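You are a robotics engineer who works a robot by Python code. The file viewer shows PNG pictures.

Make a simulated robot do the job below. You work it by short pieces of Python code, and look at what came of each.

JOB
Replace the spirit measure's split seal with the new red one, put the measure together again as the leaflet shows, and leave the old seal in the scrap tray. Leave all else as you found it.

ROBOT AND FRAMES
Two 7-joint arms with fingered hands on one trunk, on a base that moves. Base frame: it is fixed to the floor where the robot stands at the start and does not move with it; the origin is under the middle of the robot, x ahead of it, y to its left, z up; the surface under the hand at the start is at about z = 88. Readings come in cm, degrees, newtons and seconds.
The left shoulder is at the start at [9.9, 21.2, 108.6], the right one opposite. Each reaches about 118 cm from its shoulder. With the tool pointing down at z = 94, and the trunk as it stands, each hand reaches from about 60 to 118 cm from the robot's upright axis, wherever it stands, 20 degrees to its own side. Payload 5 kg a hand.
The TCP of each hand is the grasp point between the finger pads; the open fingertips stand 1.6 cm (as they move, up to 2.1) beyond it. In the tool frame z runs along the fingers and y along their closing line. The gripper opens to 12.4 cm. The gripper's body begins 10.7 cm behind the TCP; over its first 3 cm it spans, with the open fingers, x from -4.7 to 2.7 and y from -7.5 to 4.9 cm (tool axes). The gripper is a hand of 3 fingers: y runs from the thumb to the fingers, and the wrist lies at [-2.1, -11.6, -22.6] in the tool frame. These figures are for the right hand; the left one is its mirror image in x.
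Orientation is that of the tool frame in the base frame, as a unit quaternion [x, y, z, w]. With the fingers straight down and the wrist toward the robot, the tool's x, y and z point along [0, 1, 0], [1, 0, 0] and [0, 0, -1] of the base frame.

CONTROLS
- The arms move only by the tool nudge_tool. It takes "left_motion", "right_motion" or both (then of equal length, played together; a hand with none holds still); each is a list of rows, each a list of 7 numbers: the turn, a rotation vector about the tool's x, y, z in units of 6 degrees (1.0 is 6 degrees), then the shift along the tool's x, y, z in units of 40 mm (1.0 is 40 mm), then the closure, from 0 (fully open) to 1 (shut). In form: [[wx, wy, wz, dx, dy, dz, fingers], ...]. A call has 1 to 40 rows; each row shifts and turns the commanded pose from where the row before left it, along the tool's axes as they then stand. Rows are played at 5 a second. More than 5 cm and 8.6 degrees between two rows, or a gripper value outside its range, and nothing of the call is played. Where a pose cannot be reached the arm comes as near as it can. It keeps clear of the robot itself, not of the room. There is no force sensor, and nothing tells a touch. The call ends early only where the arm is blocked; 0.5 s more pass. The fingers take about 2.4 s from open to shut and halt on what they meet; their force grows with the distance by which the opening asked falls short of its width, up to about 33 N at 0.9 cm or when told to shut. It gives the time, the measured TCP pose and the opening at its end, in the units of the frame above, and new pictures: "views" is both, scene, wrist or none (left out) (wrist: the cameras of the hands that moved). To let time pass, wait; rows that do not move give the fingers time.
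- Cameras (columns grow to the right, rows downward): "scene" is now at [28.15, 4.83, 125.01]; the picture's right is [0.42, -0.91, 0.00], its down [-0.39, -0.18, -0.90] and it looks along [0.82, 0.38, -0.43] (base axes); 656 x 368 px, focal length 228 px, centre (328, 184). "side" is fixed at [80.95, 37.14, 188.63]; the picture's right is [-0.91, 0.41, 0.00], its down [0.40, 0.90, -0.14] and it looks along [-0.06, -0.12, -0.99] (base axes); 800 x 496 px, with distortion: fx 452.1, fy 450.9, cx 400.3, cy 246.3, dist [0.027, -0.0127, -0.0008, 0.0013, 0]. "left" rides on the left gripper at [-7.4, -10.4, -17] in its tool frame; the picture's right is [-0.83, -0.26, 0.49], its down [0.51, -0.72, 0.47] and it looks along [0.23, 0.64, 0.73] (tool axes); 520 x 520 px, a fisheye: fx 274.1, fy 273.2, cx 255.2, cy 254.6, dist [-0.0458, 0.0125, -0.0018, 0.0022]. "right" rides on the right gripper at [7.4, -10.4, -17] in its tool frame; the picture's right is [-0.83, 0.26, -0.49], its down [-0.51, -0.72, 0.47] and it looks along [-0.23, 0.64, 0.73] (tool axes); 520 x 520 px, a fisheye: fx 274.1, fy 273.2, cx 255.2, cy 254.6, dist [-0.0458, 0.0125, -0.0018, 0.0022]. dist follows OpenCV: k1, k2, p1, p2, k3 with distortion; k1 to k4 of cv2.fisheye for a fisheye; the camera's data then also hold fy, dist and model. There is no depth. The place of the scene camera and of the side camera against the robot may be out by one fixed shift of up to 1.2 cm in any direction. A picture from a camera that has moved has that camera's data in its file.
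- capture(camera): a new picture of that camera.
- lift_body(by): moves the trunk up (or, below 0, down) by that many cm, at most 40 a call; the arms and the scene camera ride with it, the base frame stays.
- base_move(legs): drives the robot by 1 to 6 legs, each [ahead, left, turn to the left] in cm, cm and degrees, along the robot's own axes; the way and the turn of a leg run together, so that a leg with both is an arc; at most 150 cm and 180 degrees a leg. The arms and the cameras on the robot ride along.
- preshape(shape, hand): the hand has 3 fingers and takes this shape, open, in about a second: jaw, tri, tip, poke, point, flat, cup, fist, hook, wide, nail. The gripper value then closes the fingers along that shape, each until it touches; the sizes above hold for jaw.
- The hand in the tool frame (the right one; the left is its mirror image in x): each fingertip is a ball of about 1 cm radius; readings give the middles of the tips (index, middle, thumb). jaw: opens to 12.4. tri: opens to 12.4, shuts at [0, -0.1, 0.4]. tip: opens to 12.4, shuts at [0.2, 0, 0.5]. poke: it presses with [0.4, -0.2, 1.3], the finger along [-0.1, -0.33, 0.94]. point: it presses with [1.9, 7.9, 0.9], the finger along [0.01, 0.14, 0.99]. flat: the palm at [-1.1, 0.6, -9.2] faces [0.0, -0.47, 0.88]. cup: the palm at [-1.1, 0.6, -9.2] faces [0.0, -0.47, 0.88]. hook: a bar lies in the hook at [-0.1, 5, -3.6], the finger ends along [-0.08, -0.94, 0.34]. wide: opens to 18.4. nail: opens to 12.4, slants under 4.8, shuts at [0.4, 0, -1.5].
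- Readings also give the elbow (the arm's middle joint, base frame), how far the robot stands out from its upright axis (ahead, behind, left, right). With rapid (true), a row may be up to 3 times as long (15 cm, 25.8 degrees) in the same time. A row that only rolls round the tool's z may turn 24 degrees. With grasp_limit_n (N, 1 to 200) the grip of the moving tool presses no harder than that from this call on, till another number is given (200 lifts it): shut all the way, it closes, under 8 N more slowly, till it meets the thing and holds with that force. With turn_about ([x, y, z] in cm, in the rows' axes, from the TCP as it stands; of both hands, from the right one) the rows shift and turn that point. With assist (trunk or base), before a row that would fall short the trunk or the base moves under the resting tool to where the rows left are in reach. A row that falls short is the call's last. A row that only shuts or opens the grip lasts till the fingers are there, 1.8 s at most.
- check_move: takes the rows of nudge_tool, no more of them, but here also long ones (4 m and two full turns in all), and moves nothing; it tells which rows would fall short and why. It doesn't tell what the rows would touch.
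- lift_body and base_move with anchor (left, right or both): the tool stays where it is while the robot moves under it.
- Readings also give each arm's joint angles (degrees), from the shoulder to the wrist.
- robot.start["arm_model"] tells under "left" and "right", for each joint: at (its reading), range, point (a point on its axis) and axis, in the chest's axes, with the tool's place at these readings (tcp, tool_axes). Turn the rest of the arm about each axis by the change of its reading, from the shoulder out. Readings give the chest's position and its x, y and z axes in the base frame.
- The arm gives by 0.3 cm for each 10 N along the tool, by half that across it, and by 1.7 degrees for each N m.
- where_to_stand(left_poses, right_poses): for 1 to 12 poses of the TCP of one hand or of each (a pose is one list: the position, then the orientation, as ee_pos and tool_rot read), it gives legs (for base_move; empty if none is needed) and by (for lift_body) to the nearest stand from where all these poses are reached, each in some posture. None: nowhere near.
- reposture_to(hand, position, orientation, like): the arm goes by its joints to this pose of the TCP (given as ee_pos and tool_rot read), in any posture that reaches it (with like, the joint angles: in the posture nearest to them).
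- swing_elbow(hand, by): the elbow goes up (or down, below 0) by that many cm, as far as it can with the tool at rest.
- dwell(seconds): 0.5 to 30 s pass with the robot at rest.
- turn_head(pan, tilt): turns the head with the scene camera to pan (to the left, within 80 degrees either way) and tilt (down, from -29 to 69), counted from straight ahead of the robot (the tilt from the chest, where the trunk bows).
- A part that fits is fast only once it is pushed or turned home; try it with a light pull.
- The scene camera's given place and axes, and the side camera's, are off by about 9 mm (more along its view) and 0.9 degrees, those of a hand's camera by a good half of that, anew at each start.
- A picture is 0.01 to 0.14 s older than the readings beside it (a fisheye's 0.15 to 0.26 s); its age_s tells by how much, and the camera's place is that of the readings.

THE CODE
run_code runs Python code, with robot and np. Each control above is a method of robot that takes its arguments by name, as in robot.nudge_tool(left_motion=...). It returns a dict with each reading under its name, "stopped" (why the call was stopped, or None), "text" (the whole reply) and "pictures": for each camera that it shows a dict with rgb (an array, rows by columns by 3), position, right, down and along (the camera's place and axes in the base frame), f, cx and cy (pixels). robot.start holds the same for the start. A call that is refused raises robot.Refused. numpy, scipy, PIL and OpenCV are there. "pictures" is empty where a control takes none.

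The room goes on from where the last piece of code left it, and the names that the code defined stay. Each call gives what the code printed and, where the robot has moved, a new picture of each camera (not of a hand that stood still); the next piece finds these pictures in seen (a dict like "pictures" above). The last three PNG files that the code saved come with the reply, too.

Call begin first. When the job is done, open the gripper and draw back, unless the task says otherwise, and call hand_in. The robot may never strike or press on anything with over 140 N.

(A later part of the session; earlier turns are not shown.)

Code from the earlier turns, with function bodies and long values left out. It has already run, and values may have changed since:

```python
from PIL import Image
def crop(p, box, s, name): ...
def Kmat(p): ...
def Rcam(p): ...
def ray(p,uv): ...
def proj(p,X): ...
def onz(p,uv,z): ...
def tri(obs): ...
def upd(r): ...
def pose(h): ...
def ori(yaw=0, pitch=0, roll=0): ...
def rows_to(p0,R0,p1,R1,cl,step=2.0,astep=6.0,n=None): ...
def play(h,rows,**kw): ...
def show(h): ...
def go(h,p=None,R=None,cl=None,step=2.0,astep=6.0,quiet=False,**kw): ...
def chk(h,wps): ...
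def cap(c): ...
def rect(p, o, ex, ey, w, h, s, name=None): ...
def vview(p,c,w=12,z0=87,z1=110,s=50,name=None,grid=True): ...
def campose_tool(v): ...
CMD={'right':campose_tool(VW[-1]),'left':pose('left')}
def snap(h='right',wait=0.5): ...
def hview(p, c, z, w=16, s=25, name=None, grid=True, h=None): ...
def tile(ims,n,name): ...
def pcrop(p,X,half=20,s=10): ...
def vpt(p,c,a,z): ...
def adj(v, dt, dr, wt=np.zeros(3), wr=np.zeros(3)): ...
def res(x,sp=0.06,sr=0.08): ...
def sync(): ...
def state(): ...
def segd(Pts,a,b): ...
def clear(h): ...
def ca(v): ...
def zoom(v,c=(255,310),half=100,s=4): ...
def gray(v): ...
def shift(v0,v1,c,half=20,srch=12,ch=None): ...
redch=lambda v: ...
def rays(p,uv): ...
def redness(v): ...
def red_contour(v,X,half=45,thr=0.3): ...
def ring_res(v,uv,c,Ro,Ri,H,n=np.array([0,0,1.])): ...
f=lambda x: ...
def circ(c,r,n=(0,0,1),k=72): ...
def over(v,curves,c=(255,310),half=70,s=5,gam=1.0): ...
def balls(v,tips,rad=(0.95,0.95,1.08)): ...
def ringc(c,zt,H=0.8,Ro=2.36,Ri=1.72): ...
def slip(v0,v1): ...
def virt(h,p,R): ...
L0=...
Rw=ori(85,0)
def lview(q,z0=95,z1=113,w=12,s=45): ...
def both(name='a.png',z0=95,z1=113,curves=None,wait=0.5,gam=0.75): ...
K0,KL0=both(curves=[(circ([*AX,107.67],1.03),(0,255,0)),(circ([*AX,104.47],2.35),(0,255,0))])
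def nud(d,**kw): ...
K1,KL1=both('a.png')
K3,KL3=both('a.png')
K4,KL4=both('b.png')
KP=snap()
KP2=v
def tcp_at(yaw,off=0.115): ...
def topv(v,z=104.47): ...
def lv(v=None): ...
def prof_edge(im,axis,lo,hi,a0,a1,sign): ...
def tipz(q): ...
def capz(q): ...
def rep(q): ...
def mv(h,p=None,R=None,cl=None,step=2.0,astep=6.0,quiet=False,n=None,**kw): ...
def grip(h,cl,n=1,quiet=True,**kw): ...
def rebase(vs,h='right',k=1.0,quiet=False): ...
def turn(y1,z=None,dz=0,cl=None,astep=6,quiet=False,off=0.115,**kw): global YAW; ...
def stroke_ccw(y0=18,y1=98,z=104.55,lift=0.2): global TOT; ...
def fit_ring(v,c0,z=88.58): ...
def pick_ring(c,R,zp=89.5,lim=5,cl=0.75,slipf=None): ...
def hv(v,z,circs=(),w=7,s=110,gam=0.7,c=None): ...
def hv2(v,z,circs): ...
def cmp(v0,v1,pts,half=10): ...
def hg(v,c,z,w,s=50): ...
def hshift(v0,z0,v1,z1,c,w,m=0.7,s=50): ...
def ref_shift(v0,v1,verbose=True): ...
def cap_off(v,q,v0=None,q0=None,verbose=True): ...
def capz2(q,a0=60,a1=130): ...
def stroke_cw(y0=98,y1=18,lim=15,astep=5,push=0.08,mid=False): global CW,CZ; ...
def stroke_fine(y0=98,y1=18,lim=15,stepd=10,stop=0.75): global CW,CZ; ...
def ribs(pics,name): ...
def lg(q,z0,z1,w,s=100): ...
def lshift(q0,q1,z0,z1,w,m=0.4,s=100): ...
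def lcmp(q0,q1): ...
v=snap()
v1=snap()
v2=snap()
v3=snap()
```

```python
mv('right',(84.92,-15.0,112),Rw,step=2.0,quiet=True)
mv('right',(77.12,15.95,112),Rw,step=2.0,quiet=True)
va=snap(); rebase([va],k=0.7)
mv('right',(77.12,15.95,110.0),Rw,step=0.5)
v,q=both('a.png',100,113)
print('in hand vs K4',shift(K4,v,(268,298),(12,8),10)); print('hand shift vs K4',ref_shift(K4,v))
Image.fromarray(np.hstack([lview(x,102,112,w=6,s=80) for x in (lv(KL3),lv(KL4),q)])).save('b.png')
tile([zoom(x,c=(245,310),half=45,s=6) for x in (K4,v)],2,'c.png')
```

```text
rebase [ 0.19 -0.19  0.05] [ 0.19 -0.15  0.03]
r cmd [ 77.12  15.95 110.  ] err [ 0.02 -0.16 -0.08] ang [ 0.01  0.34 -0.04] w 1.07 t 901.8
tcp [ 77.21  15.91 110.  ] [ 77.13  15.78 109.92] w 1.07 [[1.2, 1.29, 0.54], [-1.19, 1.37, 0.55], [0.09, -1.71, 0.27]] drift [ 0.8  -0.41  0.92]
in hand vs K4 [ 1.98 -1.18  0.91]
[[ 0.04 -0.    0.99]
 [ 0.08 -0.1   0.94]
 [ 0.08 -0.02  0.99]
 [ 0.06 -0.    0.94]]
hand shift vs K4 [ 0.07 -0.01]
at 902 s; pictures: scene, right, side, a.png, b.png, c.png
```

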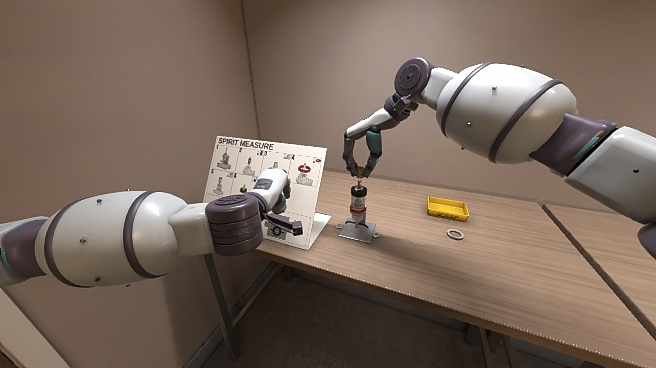

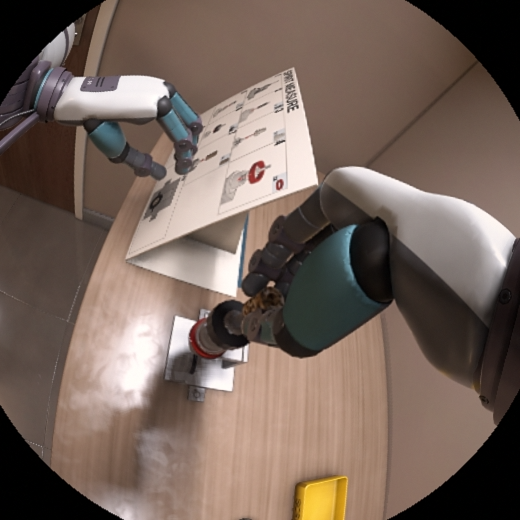

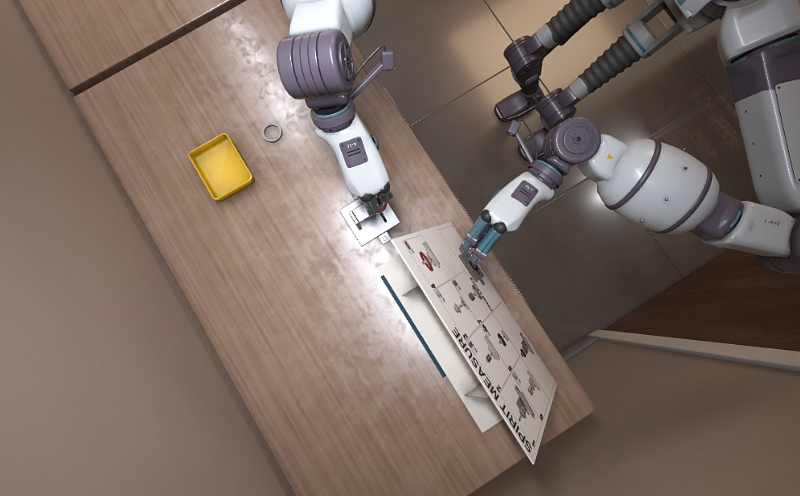

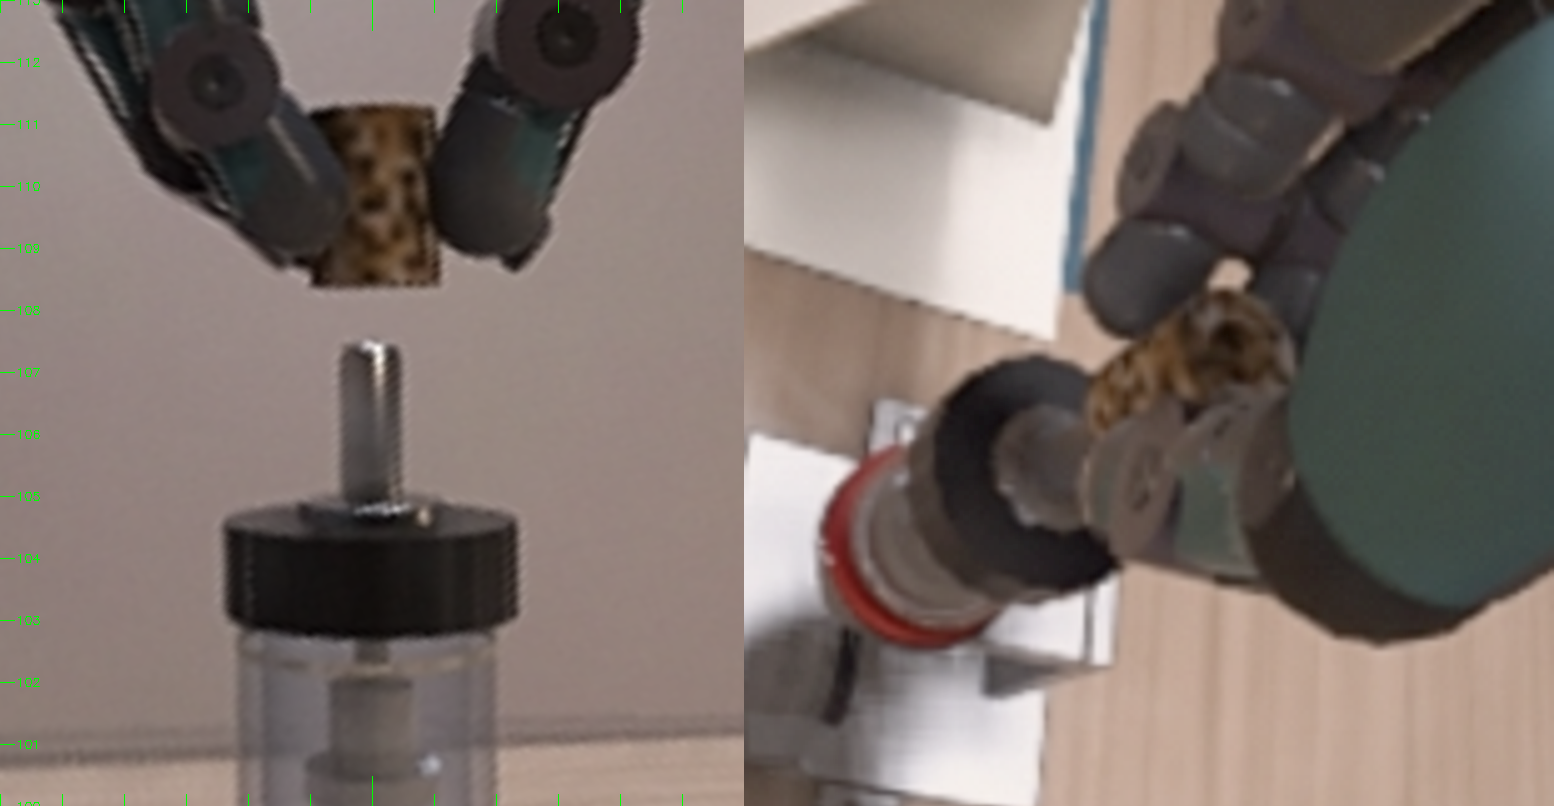

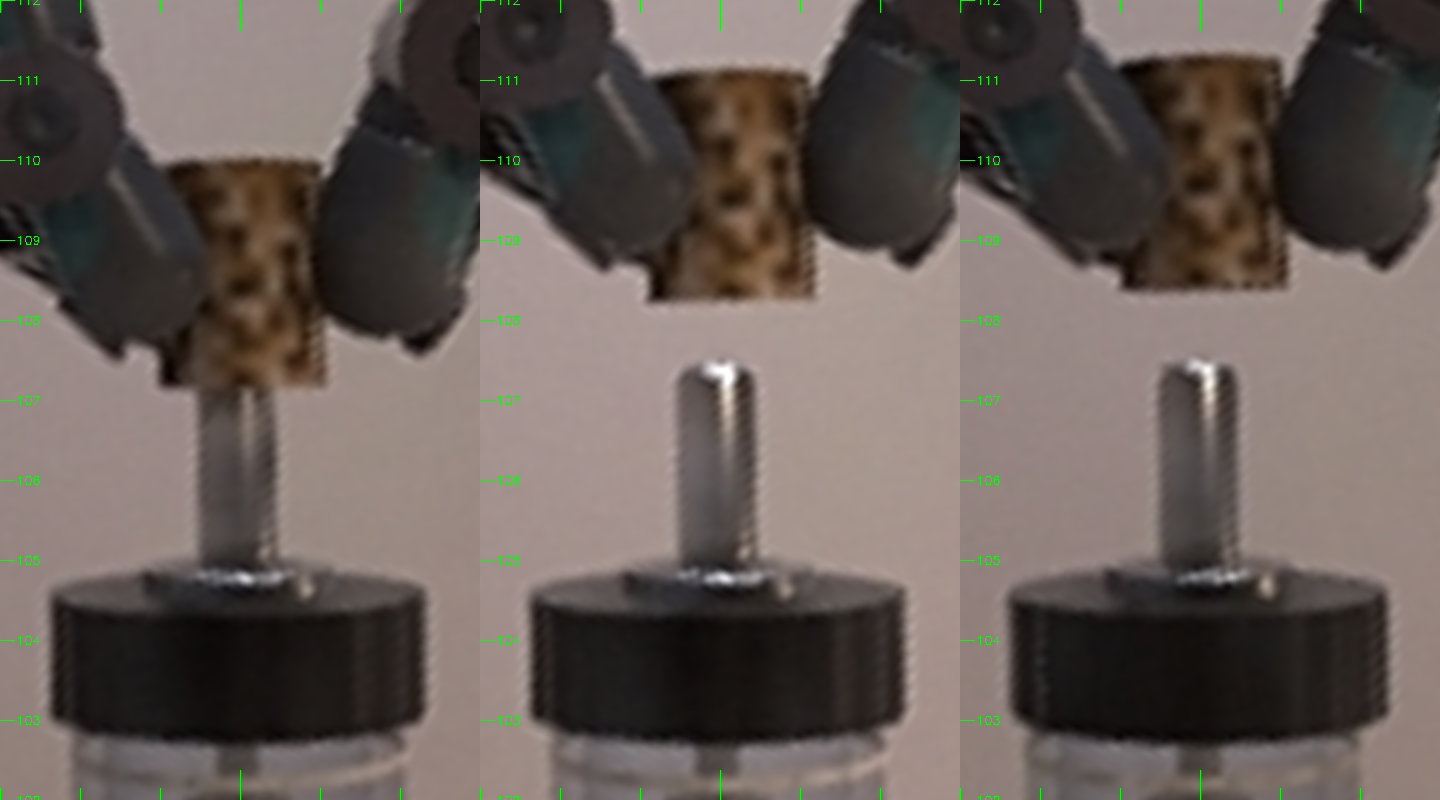

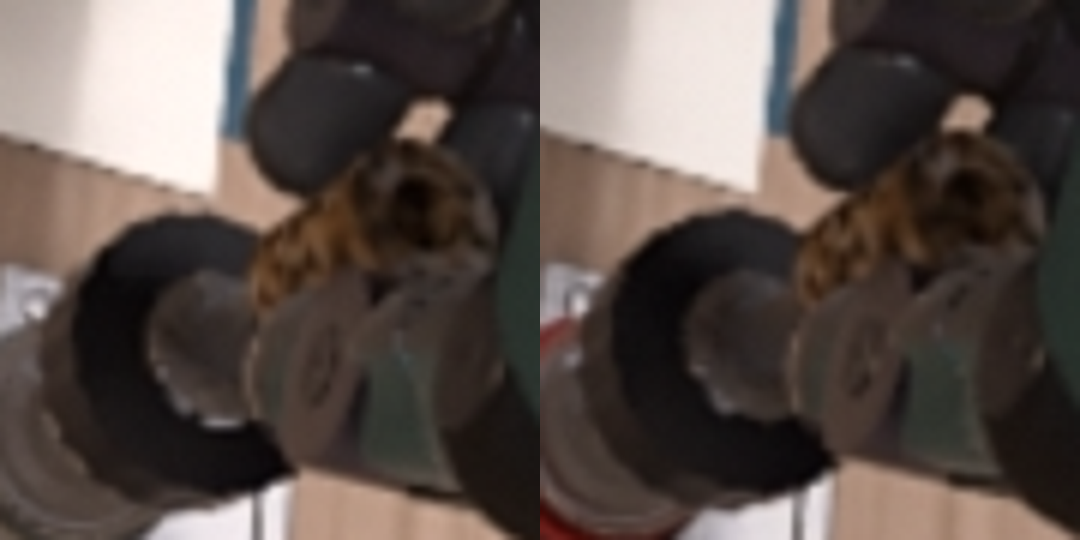

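```python
for k in ('K3','K2','K1'): print(k,'vs K4',ref_shift(K4,globals()[k],False), 'in hand',shift(K4,globals()[k],(268,298),(12,8),10))
nud((0,0.08,-0.65),step=0.2)
v,q=both('a.png',100,113); V_in=v
print('in hand vs K3',shift(K3,v,(268,298),(12,8),10)); print('hand shift vs K3',ref_shift(K3,v))
Image.fromarray(np.hstack([lview(x,104,112,w=5,s=100) for x in (lv(KL3),q)])).save('b.png')
```

```text
K3 vs K4 [0.09 0.04] in hand [0.06 0.12 0.96]
K2 vs K4 [0.07 0.09] in hand [-0.13  0.28  0.93]
K1 vs K4 [0.04 0.02] in hand [0.25 0.49 0.9 ]
r cmd [ 77.12  16.03 109.35] err [-0.12  0.02 -0.06] ang [-0.1   0.35 -0.04] w 1.07 t 903.3
tcp [ 76.96  16.11 109.4 ] [ 77.01  16.04 109.3 ] w 1.07 [[1.2, 1.29, 0.54], [-1.19, 1.37, 0.55], [0.09, -1.71, 0.27]] drift [ 0.76 -0.44  0.92]
in hand vs K3 [ 1.9  -1.34  0.89]
[[-0.02 -0.    0.99]
 [-0.1  -0.02  0.93]
 [-0.02 -0.    0.96]
 [-0.1  -0.02  0.89]]
hand shift vs K3 [-0.06 -0.01]
at 904 s; pictures: scene, right, side, a.png, b.png
```

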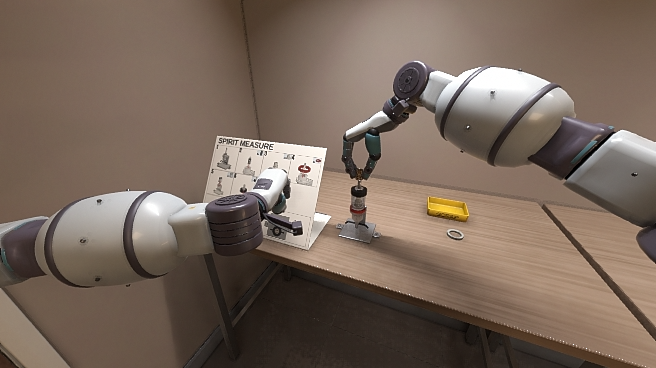

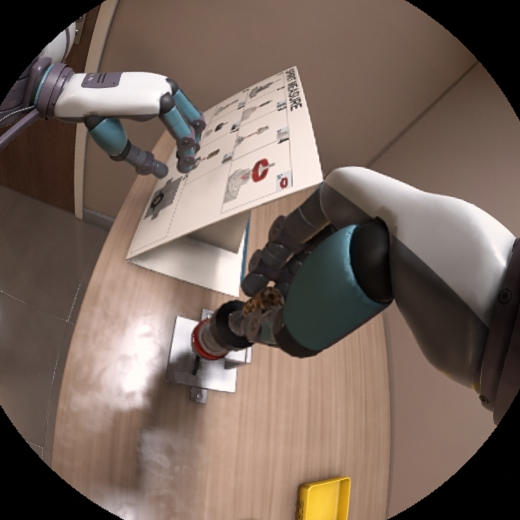

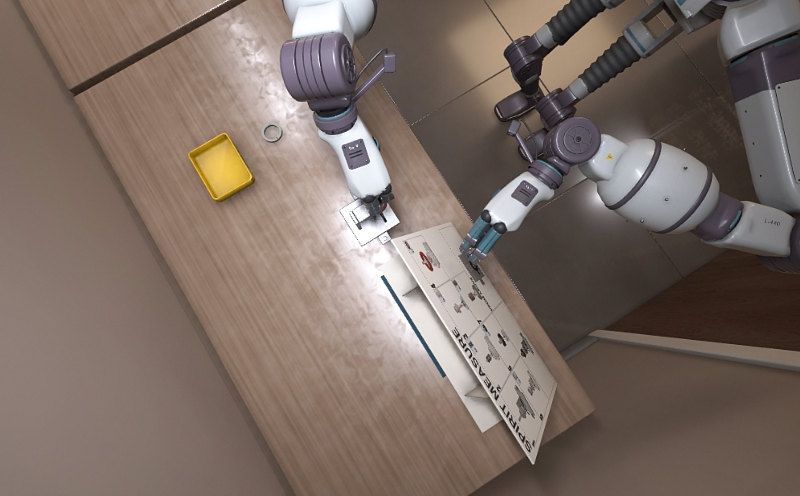

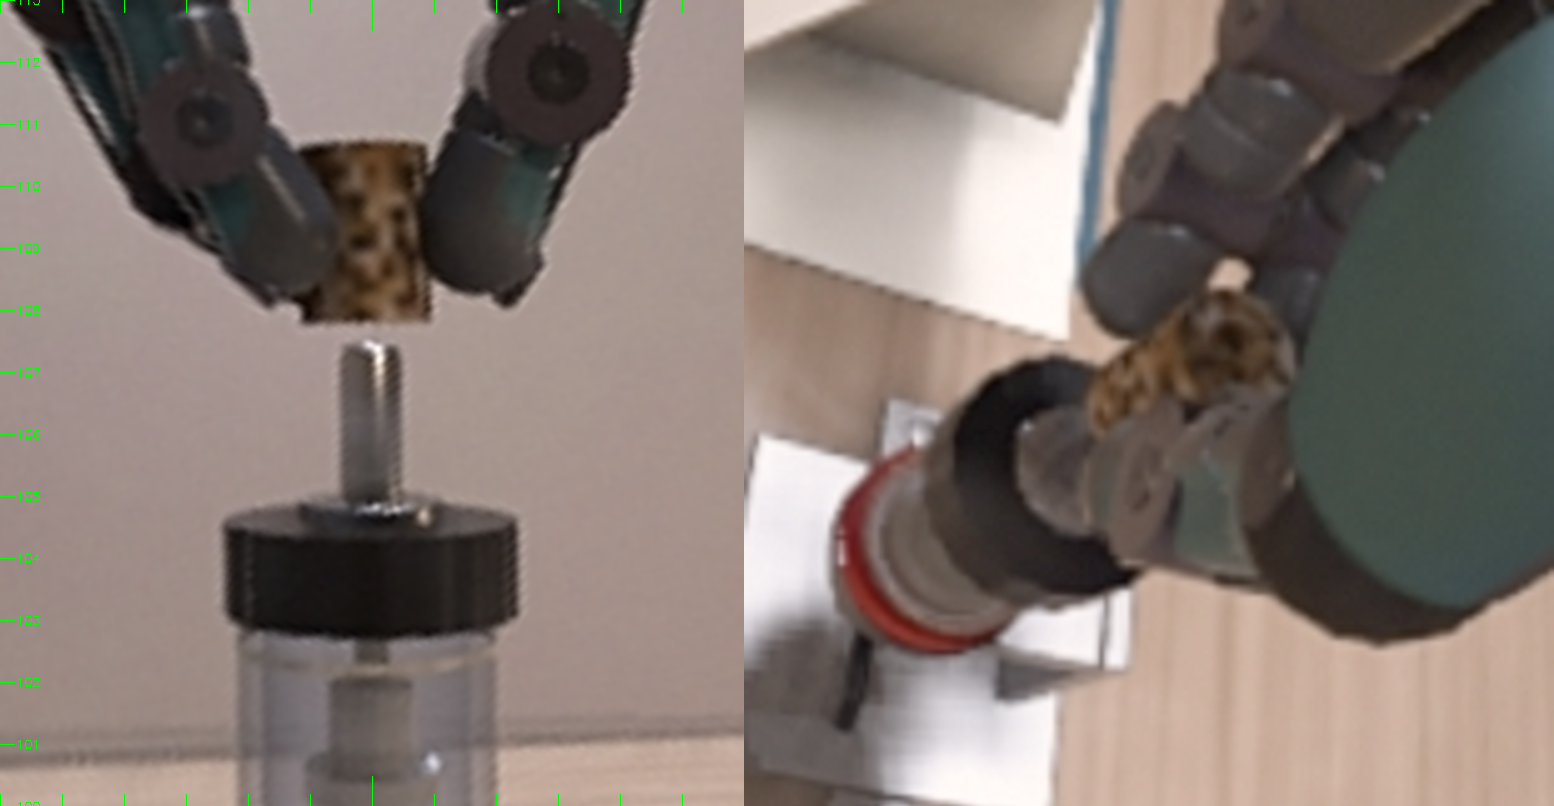

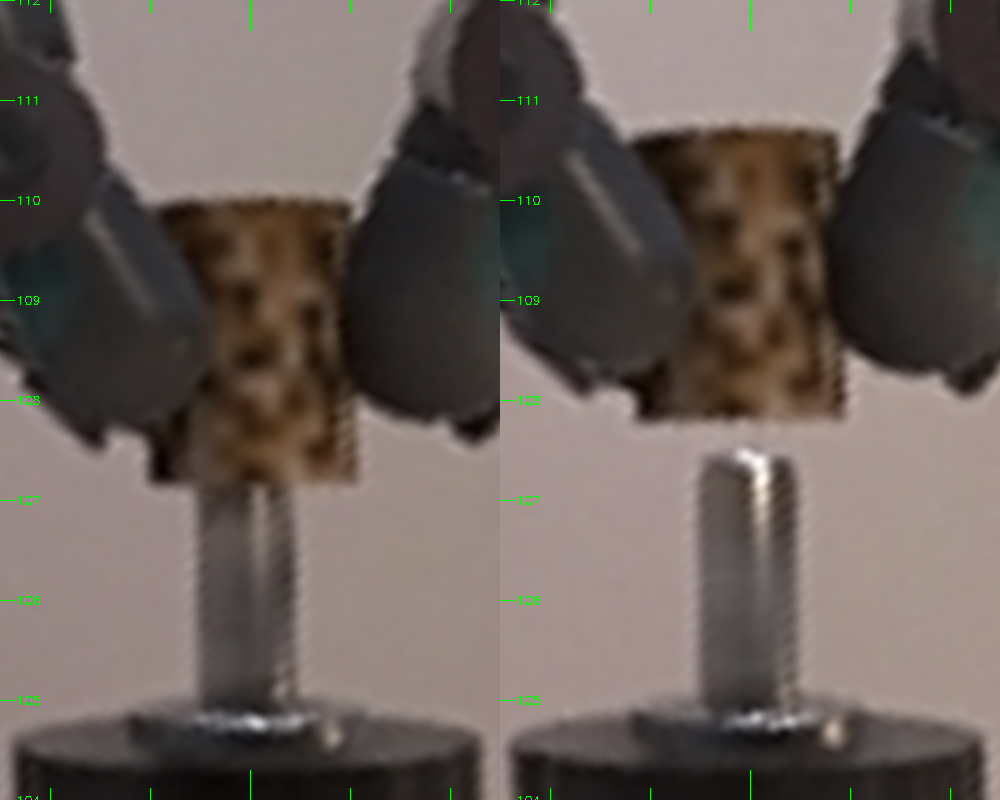

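```python
qs=[];vs=[]
for d in ((0,-0.04,-0.3),(0,0,-0.25),(0,0,-0.25)):
    nud(d,step=0.1,quiet=True); v=snap(); q=lv(); qs.append(q); vs.append(v)
    print('cmd',CMD['right'][0],'tcp',0.5*(campose_tool(v)[0]+v['tp']),'in hand',shift(V_in,v,(268,298),(12,8),10),'vs K3',ref_shift(K3,v,False))
Image.fromarray(np.hstack([lview(x,104,112,w=5,s=100) for x in qs])).save('b.png')
```

```text
cmd [ 77.12  15.99 109.05] tcp [ 76.86  16.08 109.11] in hand [-0.18 -0.08  0.98] vs K3 [-0.21 -0.08]
cmd [ 77.12  15.99 108.8 ] tcp [ 77.05  16.08 108.98] in hand [-0.16 -0.27  0.96] vs K3 [0.08 0.13]
cmd [ 77.12  15.99 108.55] tcp [ 76.95  16.01 108.89] in hand [-1.1  -1.02  0.89] vs K3 [-0.03 -0.09]
at 908 s; pictures: scene, right, side, b.png
```

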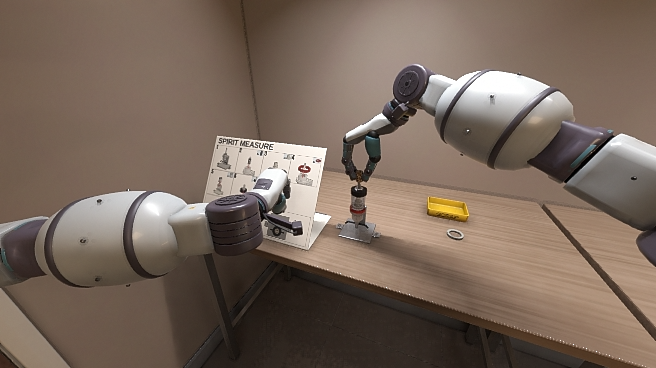

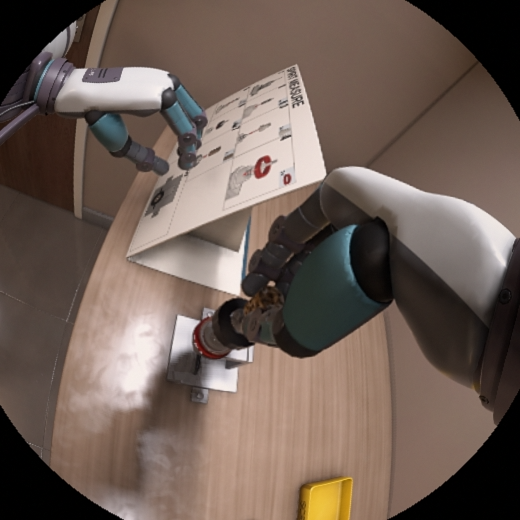

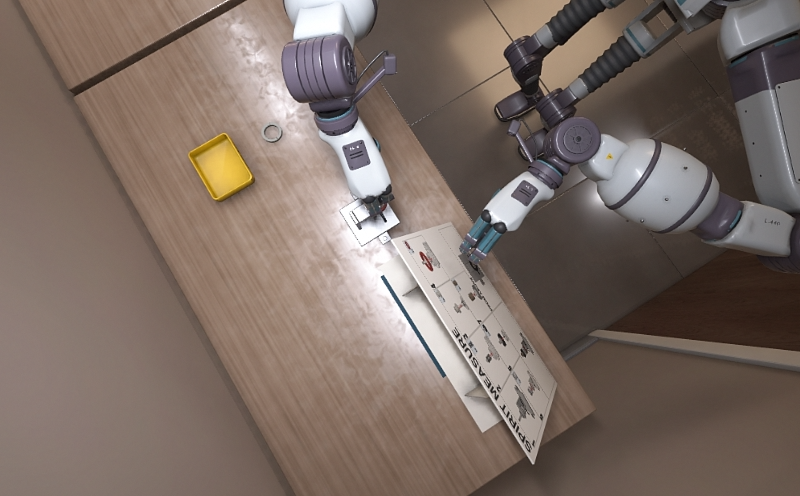

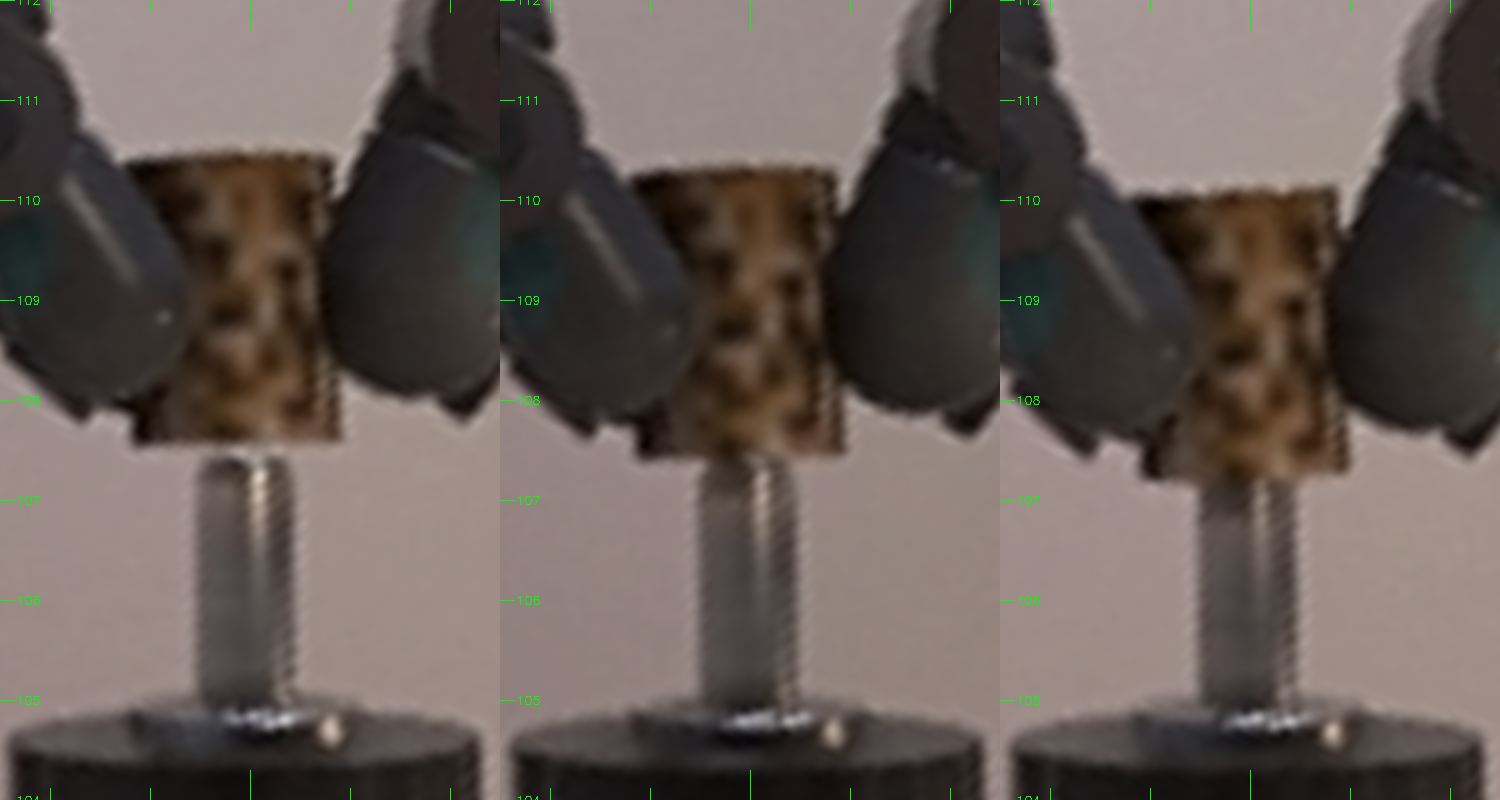

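```python
qs=[];vs=[]
for d in ((0.15,-0.03,0.1),(0.1,0,0.0)):
    nud(d,step=0.1,quiet=True); v=snap(); q=lv(); qs.append(q); vs.append(v)
    print('cmd',CMD['right'][0],'tcp',0.5*(campose_tool(v)[0]+v['tp']),'in hand',shift(V_in,v,(268,298),(12,8),10),'vs K3',ref_shift(K3,v,False))
Image.fromarray(np.hstack([lview(x,104,112,w=5,s=100) for x in [lv(KL3)]+qs])).save('b.png')
tile([zoom(x,c=(250,308),half=35,s=7) for x in [K3]+vs],3,'c.png')
```

```text
cmd [ 77.27  15.96 108.65] tcp [ 77.12  16.02 108.81] in hand [-0.45 -0.43  0.87] vs K3 [-0.05 -0.09]
cmd [ 77.37  15.96 108.65] tcp [ 77.12  16.02 108.81] in hand [-0.41 -0.41  0.88] vs K3 [-0.06 -0.08]
at 910 s; pictures: scene, side, b.png, c.png
```

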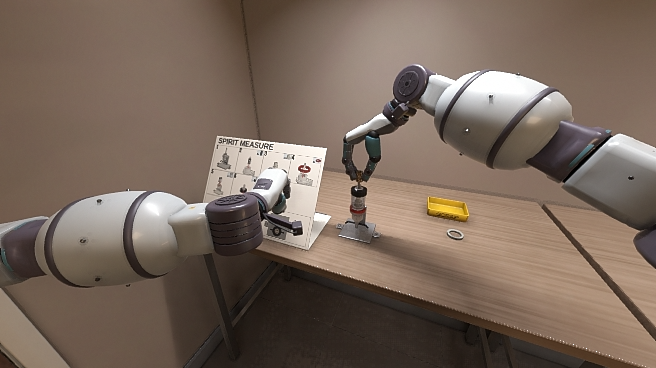

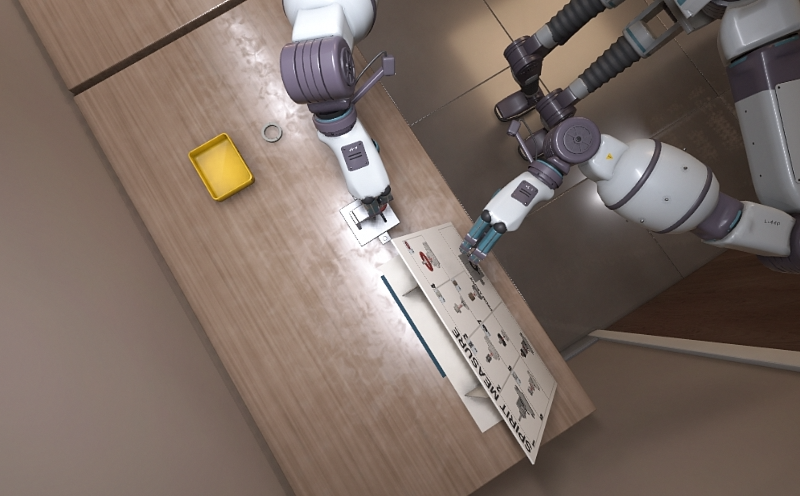

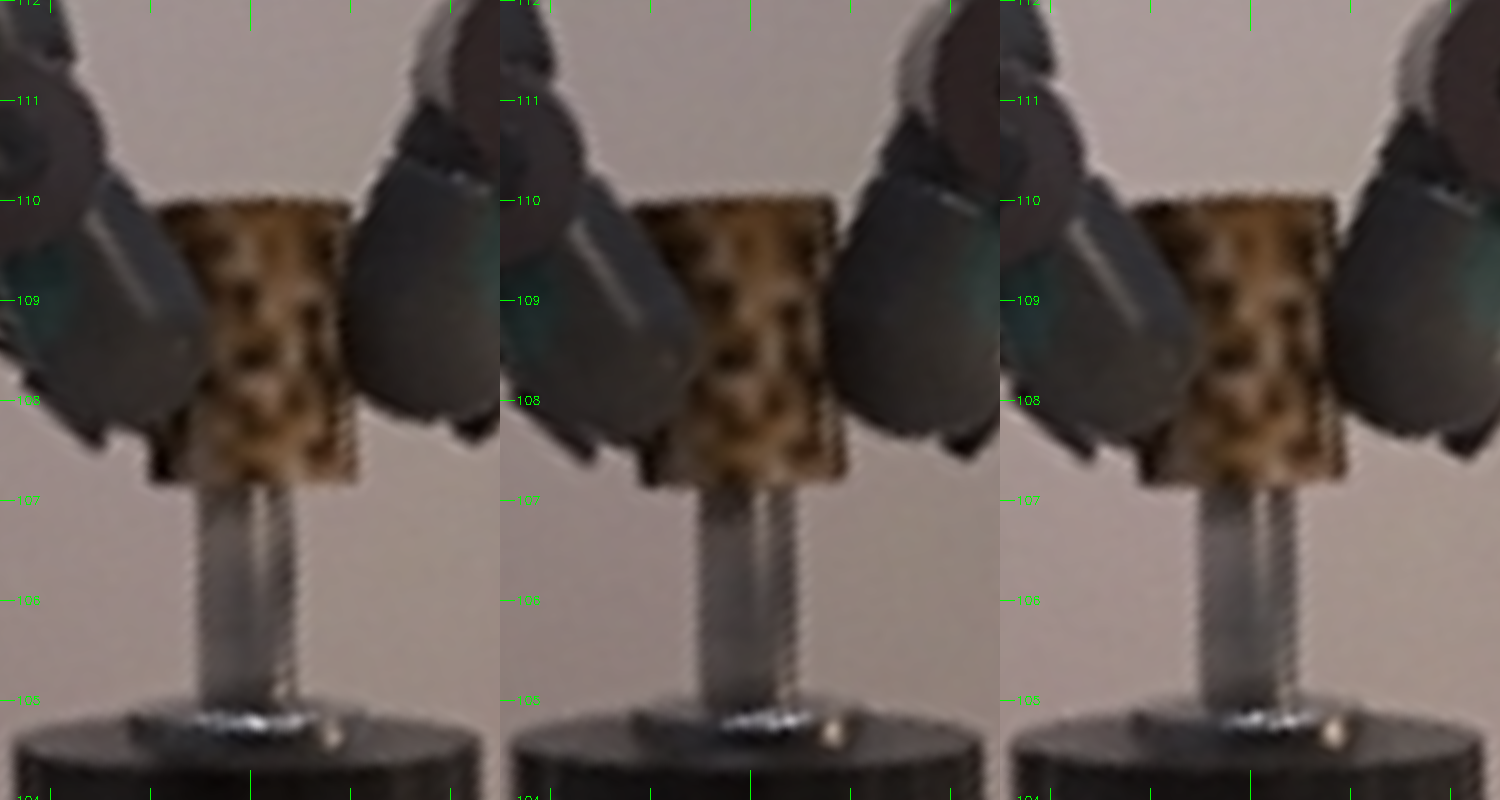

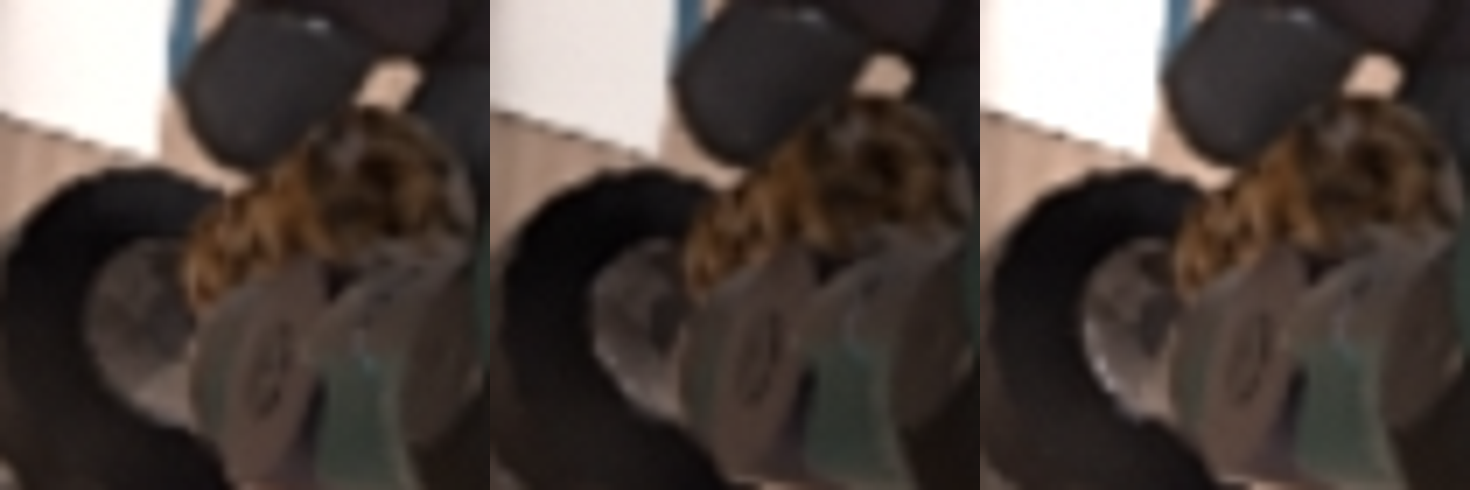

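```python
qs=[];vs=[]
for d in ((-0.03,-0.08,-0.35),(0,0,-0.4),(0,0,-0.4)):
    nud(d,step=0.1,quiet=True); v=snap(); q=lv(); qs.append(q); vs.append(v)
    tp=0.5*(campose_tool(v)[0]+v['tp']); s=shift(V_in,v,(268,298),(12,8),10)
    print('cmd',CMD['right'][0],'tcp',tp,'in hand',s,'vs K3',ref_shift(K3,v,False))
    if tp[2]-CMD['right'][0][2]>0.45 or np.hypot(*s[:2])>2.5: print('held up'); break
Image.fromarray(np.hstack([lview(x,104,112,w=5,s=100) for x in qs])).save('b.png')
```

```text
cmd [ 77.34  15.88 108.3 ] tcp [ 77.2   15.93 108.47] in hand [-0.31 -0.27  0.9 ] vs K3 [ 0.01 -0.04]
cmd [ 77.34  15.88 107.9 ] tcp [ 77.15  15.95 107.91] in hand [-0.24 -0.27  0.91] vs K3 [-0.18  0.05]
cmd [ 77.34  15.88 107.5 ] tcp [ 77.17  15.91 107.64] in hand [ 0.2  -0.    0.92] vs K3 [-0.11 -0.04]
at 915 s; pictures: scene, right, side, b.png
```

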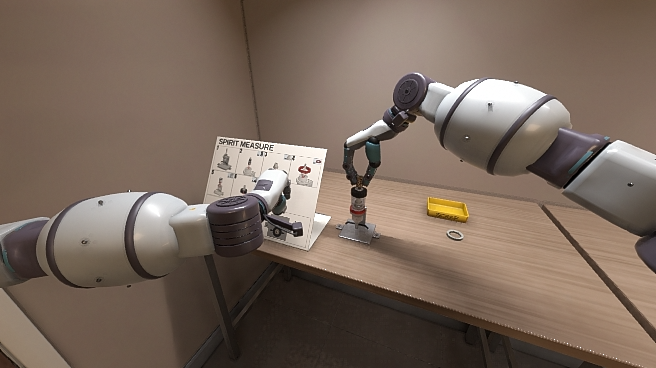

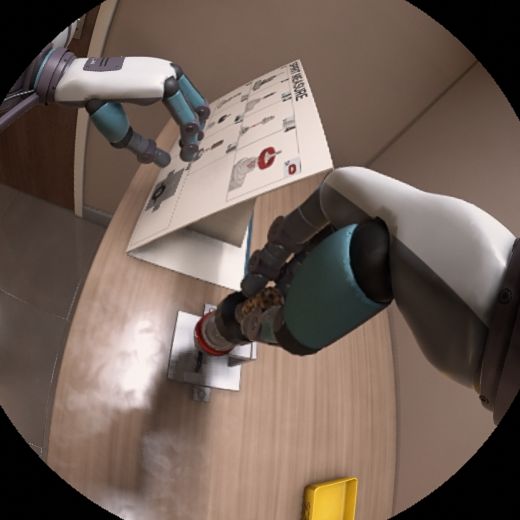

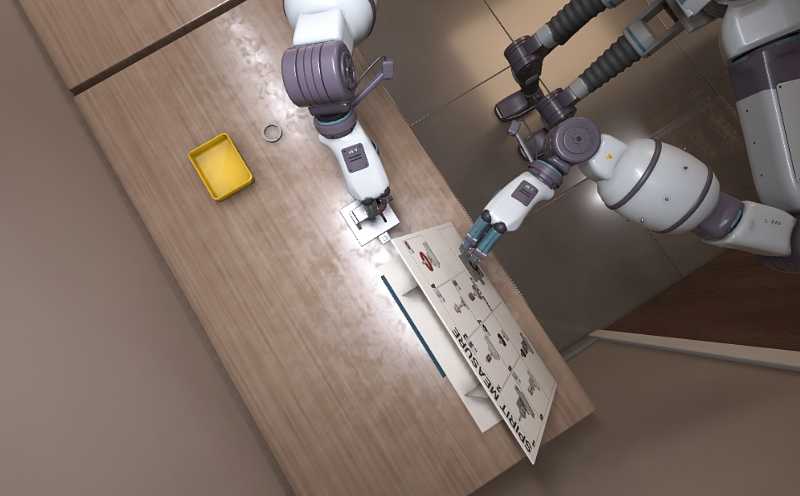

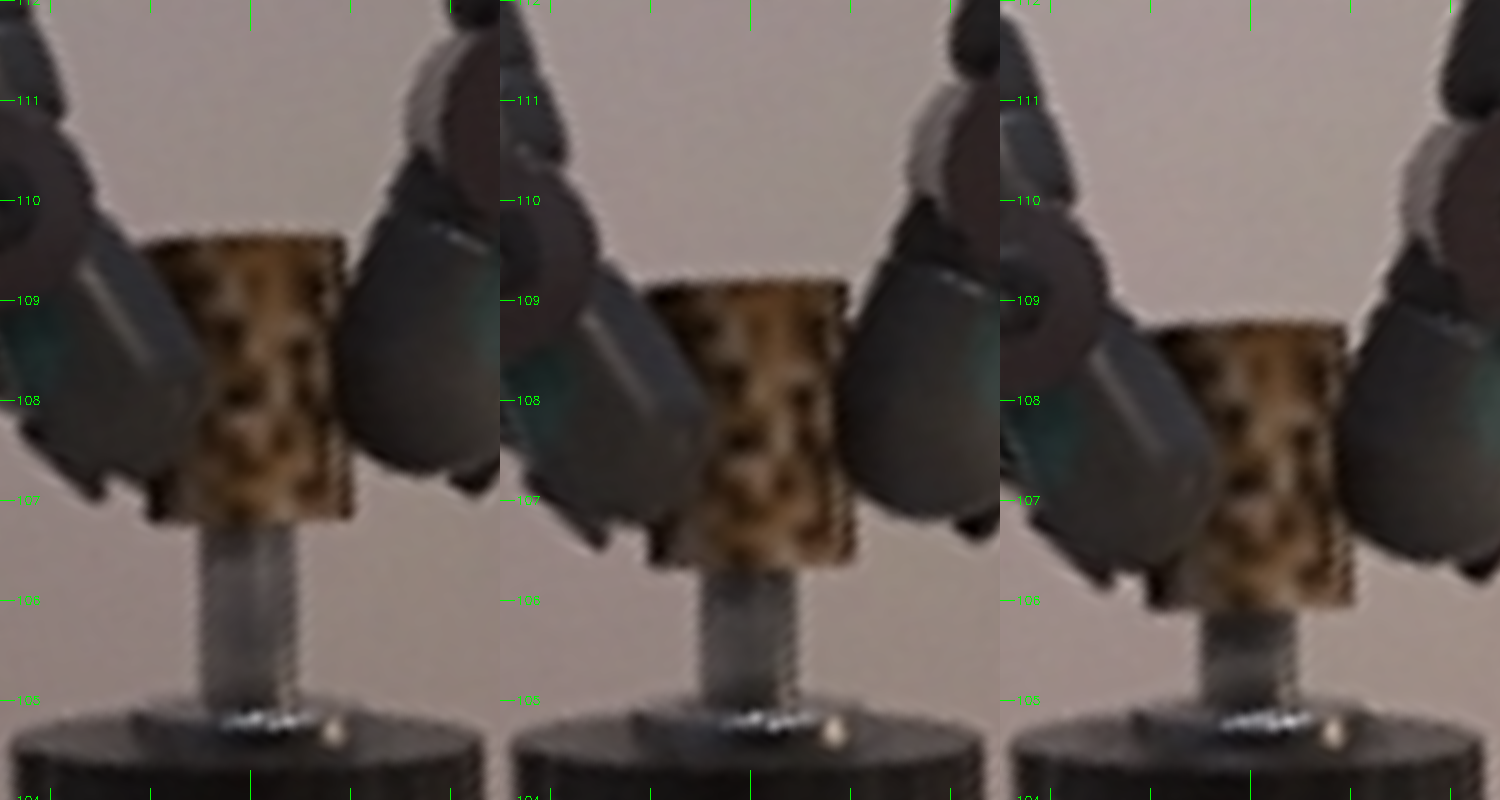

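```python
qs=[];vs=[]
for d in ((0,0,-0.6),(0,0,-0.45),(0,0,-0.25),(0,0,-0.2)):
    nud(d,step=0.1,quiet=True); v=snap(); q=lv(); qs.append(q); vs.append(v)
    tp=0.5*(campose_tool(v)[0]+v['tp']); s=shift(V_in,v,(268,298),(12,8),10)
    print('cmd',CMD['right'][0],'tcp',tp,'in hand',s,'vs K3',ref_shift(K3,v,False))
    if tp[2]-CMD['right'][0][2]>0.45 or np.hypot(*s[:2])>2.5: print('held up'); break
Image.fromarray(np.hstack([lview(x,103,110,w=3.6,s=90) for x in qs+[lv(KL0)]])).save('b.png')
```

```text
cmd [ 77.34  15.88 106.9 ] tcp [ 77.18  16.03 106.98] in hand [-0.24  0.72  0.92] vs K3 [-0.05  0.  ]
cmd [ 77.34  15.88 106.45] tcp [ 77.2   15.92 106.64] in hand [-0.26  0.24  0.89] vs K3 [-0.01 -0.03]
cmd [ 77.34  15.88 106.2 ] tcp [ 77.21  16.02 106.53] in hand [-0.06 -0.12  0.82] vs K3 [0.   0.01]
cmd [ 77.34  15.88 106.  ] tcp [ 77.17  15.97 106.47] in hand [0.65 0.12 0.86] vs K3 [-0.08 -0.14]
held up
at 921 s; pictures: scene, right, side, b.png
```

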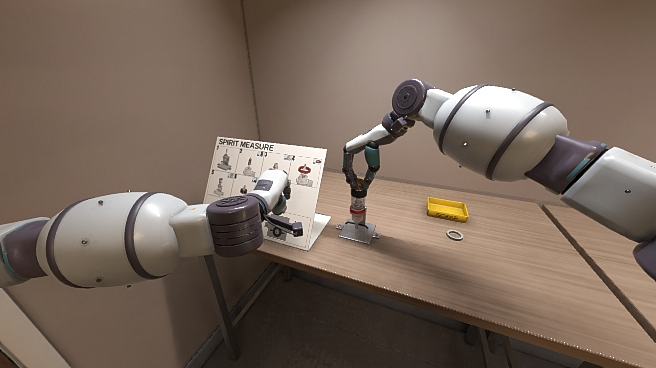

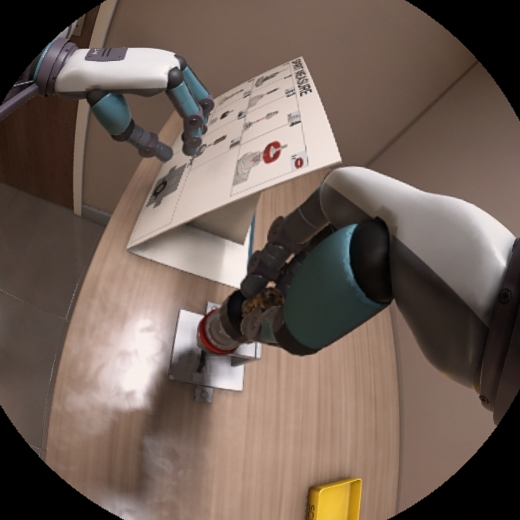

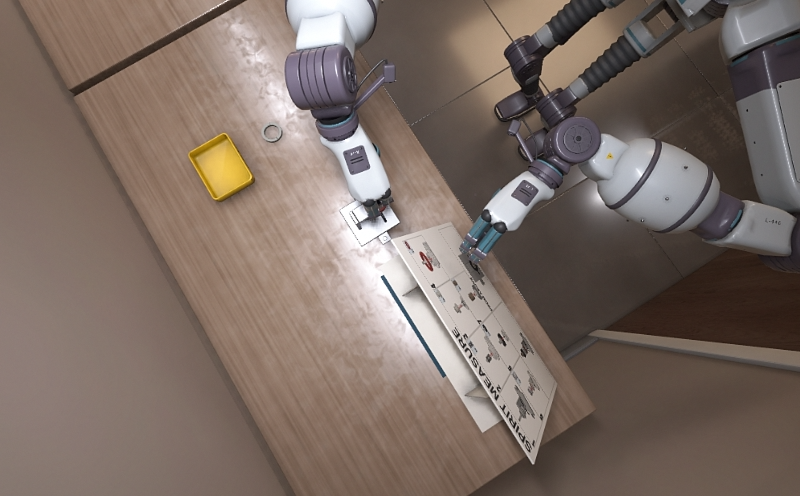

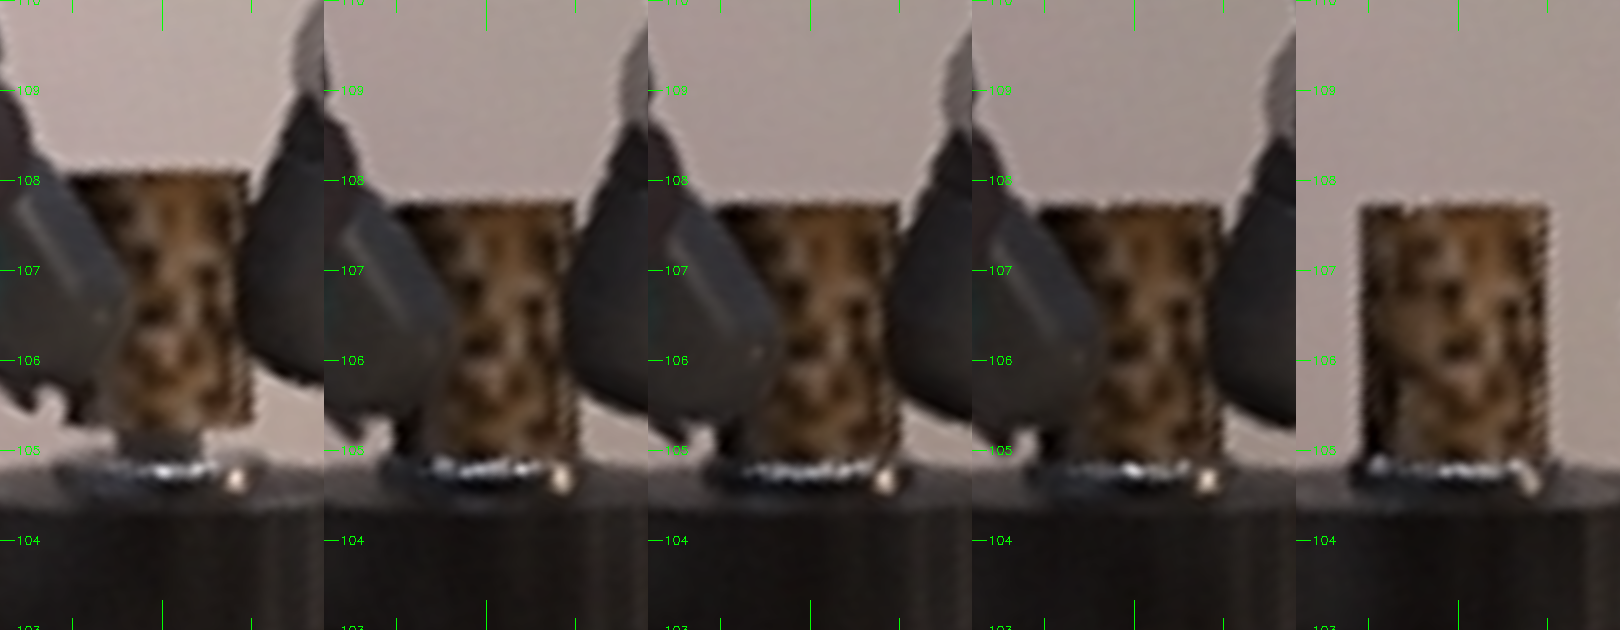

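```python
nud((-0.08,0.04,0.3),step=0.1,quiet=True)
grip('right',0.8,2); grip('right',0.6,2)
nud((0,0,5.5),step=0.8)
v,q=both('a.png',88,113)
lcmp(lv(L0),q)
print('cork',lshift(lv(L0),q,105,108.2,3))
Image.fromarray(np.hstack([lview(x,90,109,w=8,s=55) for x in (lv(L0),q)])).save('b.png')
```

```text
r cmd [ 77.26  15.92 111.8 ] err [-0.12  0.15 -0.06] ang [-0.1   0.23  0.07] w 4.62 t 926.6
tcp [ 77.07  16.06 111.82] [ 77.16  16.1  111.72] w 4.62 [[1.26, 3.36, 0.5], [-1.19, 3.44, 0.51], [0.02, -3.54, 0.46]] drift [ 0.76 -0.49  0.92]
  tube dz 0.07 da -0.08 (0.98)
  captop dz 0.03 da 0.01 (0.96)
  capbot dz 0.01 da 0.00 (0.98)
  valve dz 0.03 da 0.02 (0.88)
  flange dz -0.02 da 0.01 (0.99)
  cone dz -0.02 da 0.01 (0.94)
cork dz 0.06 da -0.01 (0.97)
at 927 s; pictures: scene, right, side, a.png, b.png
```

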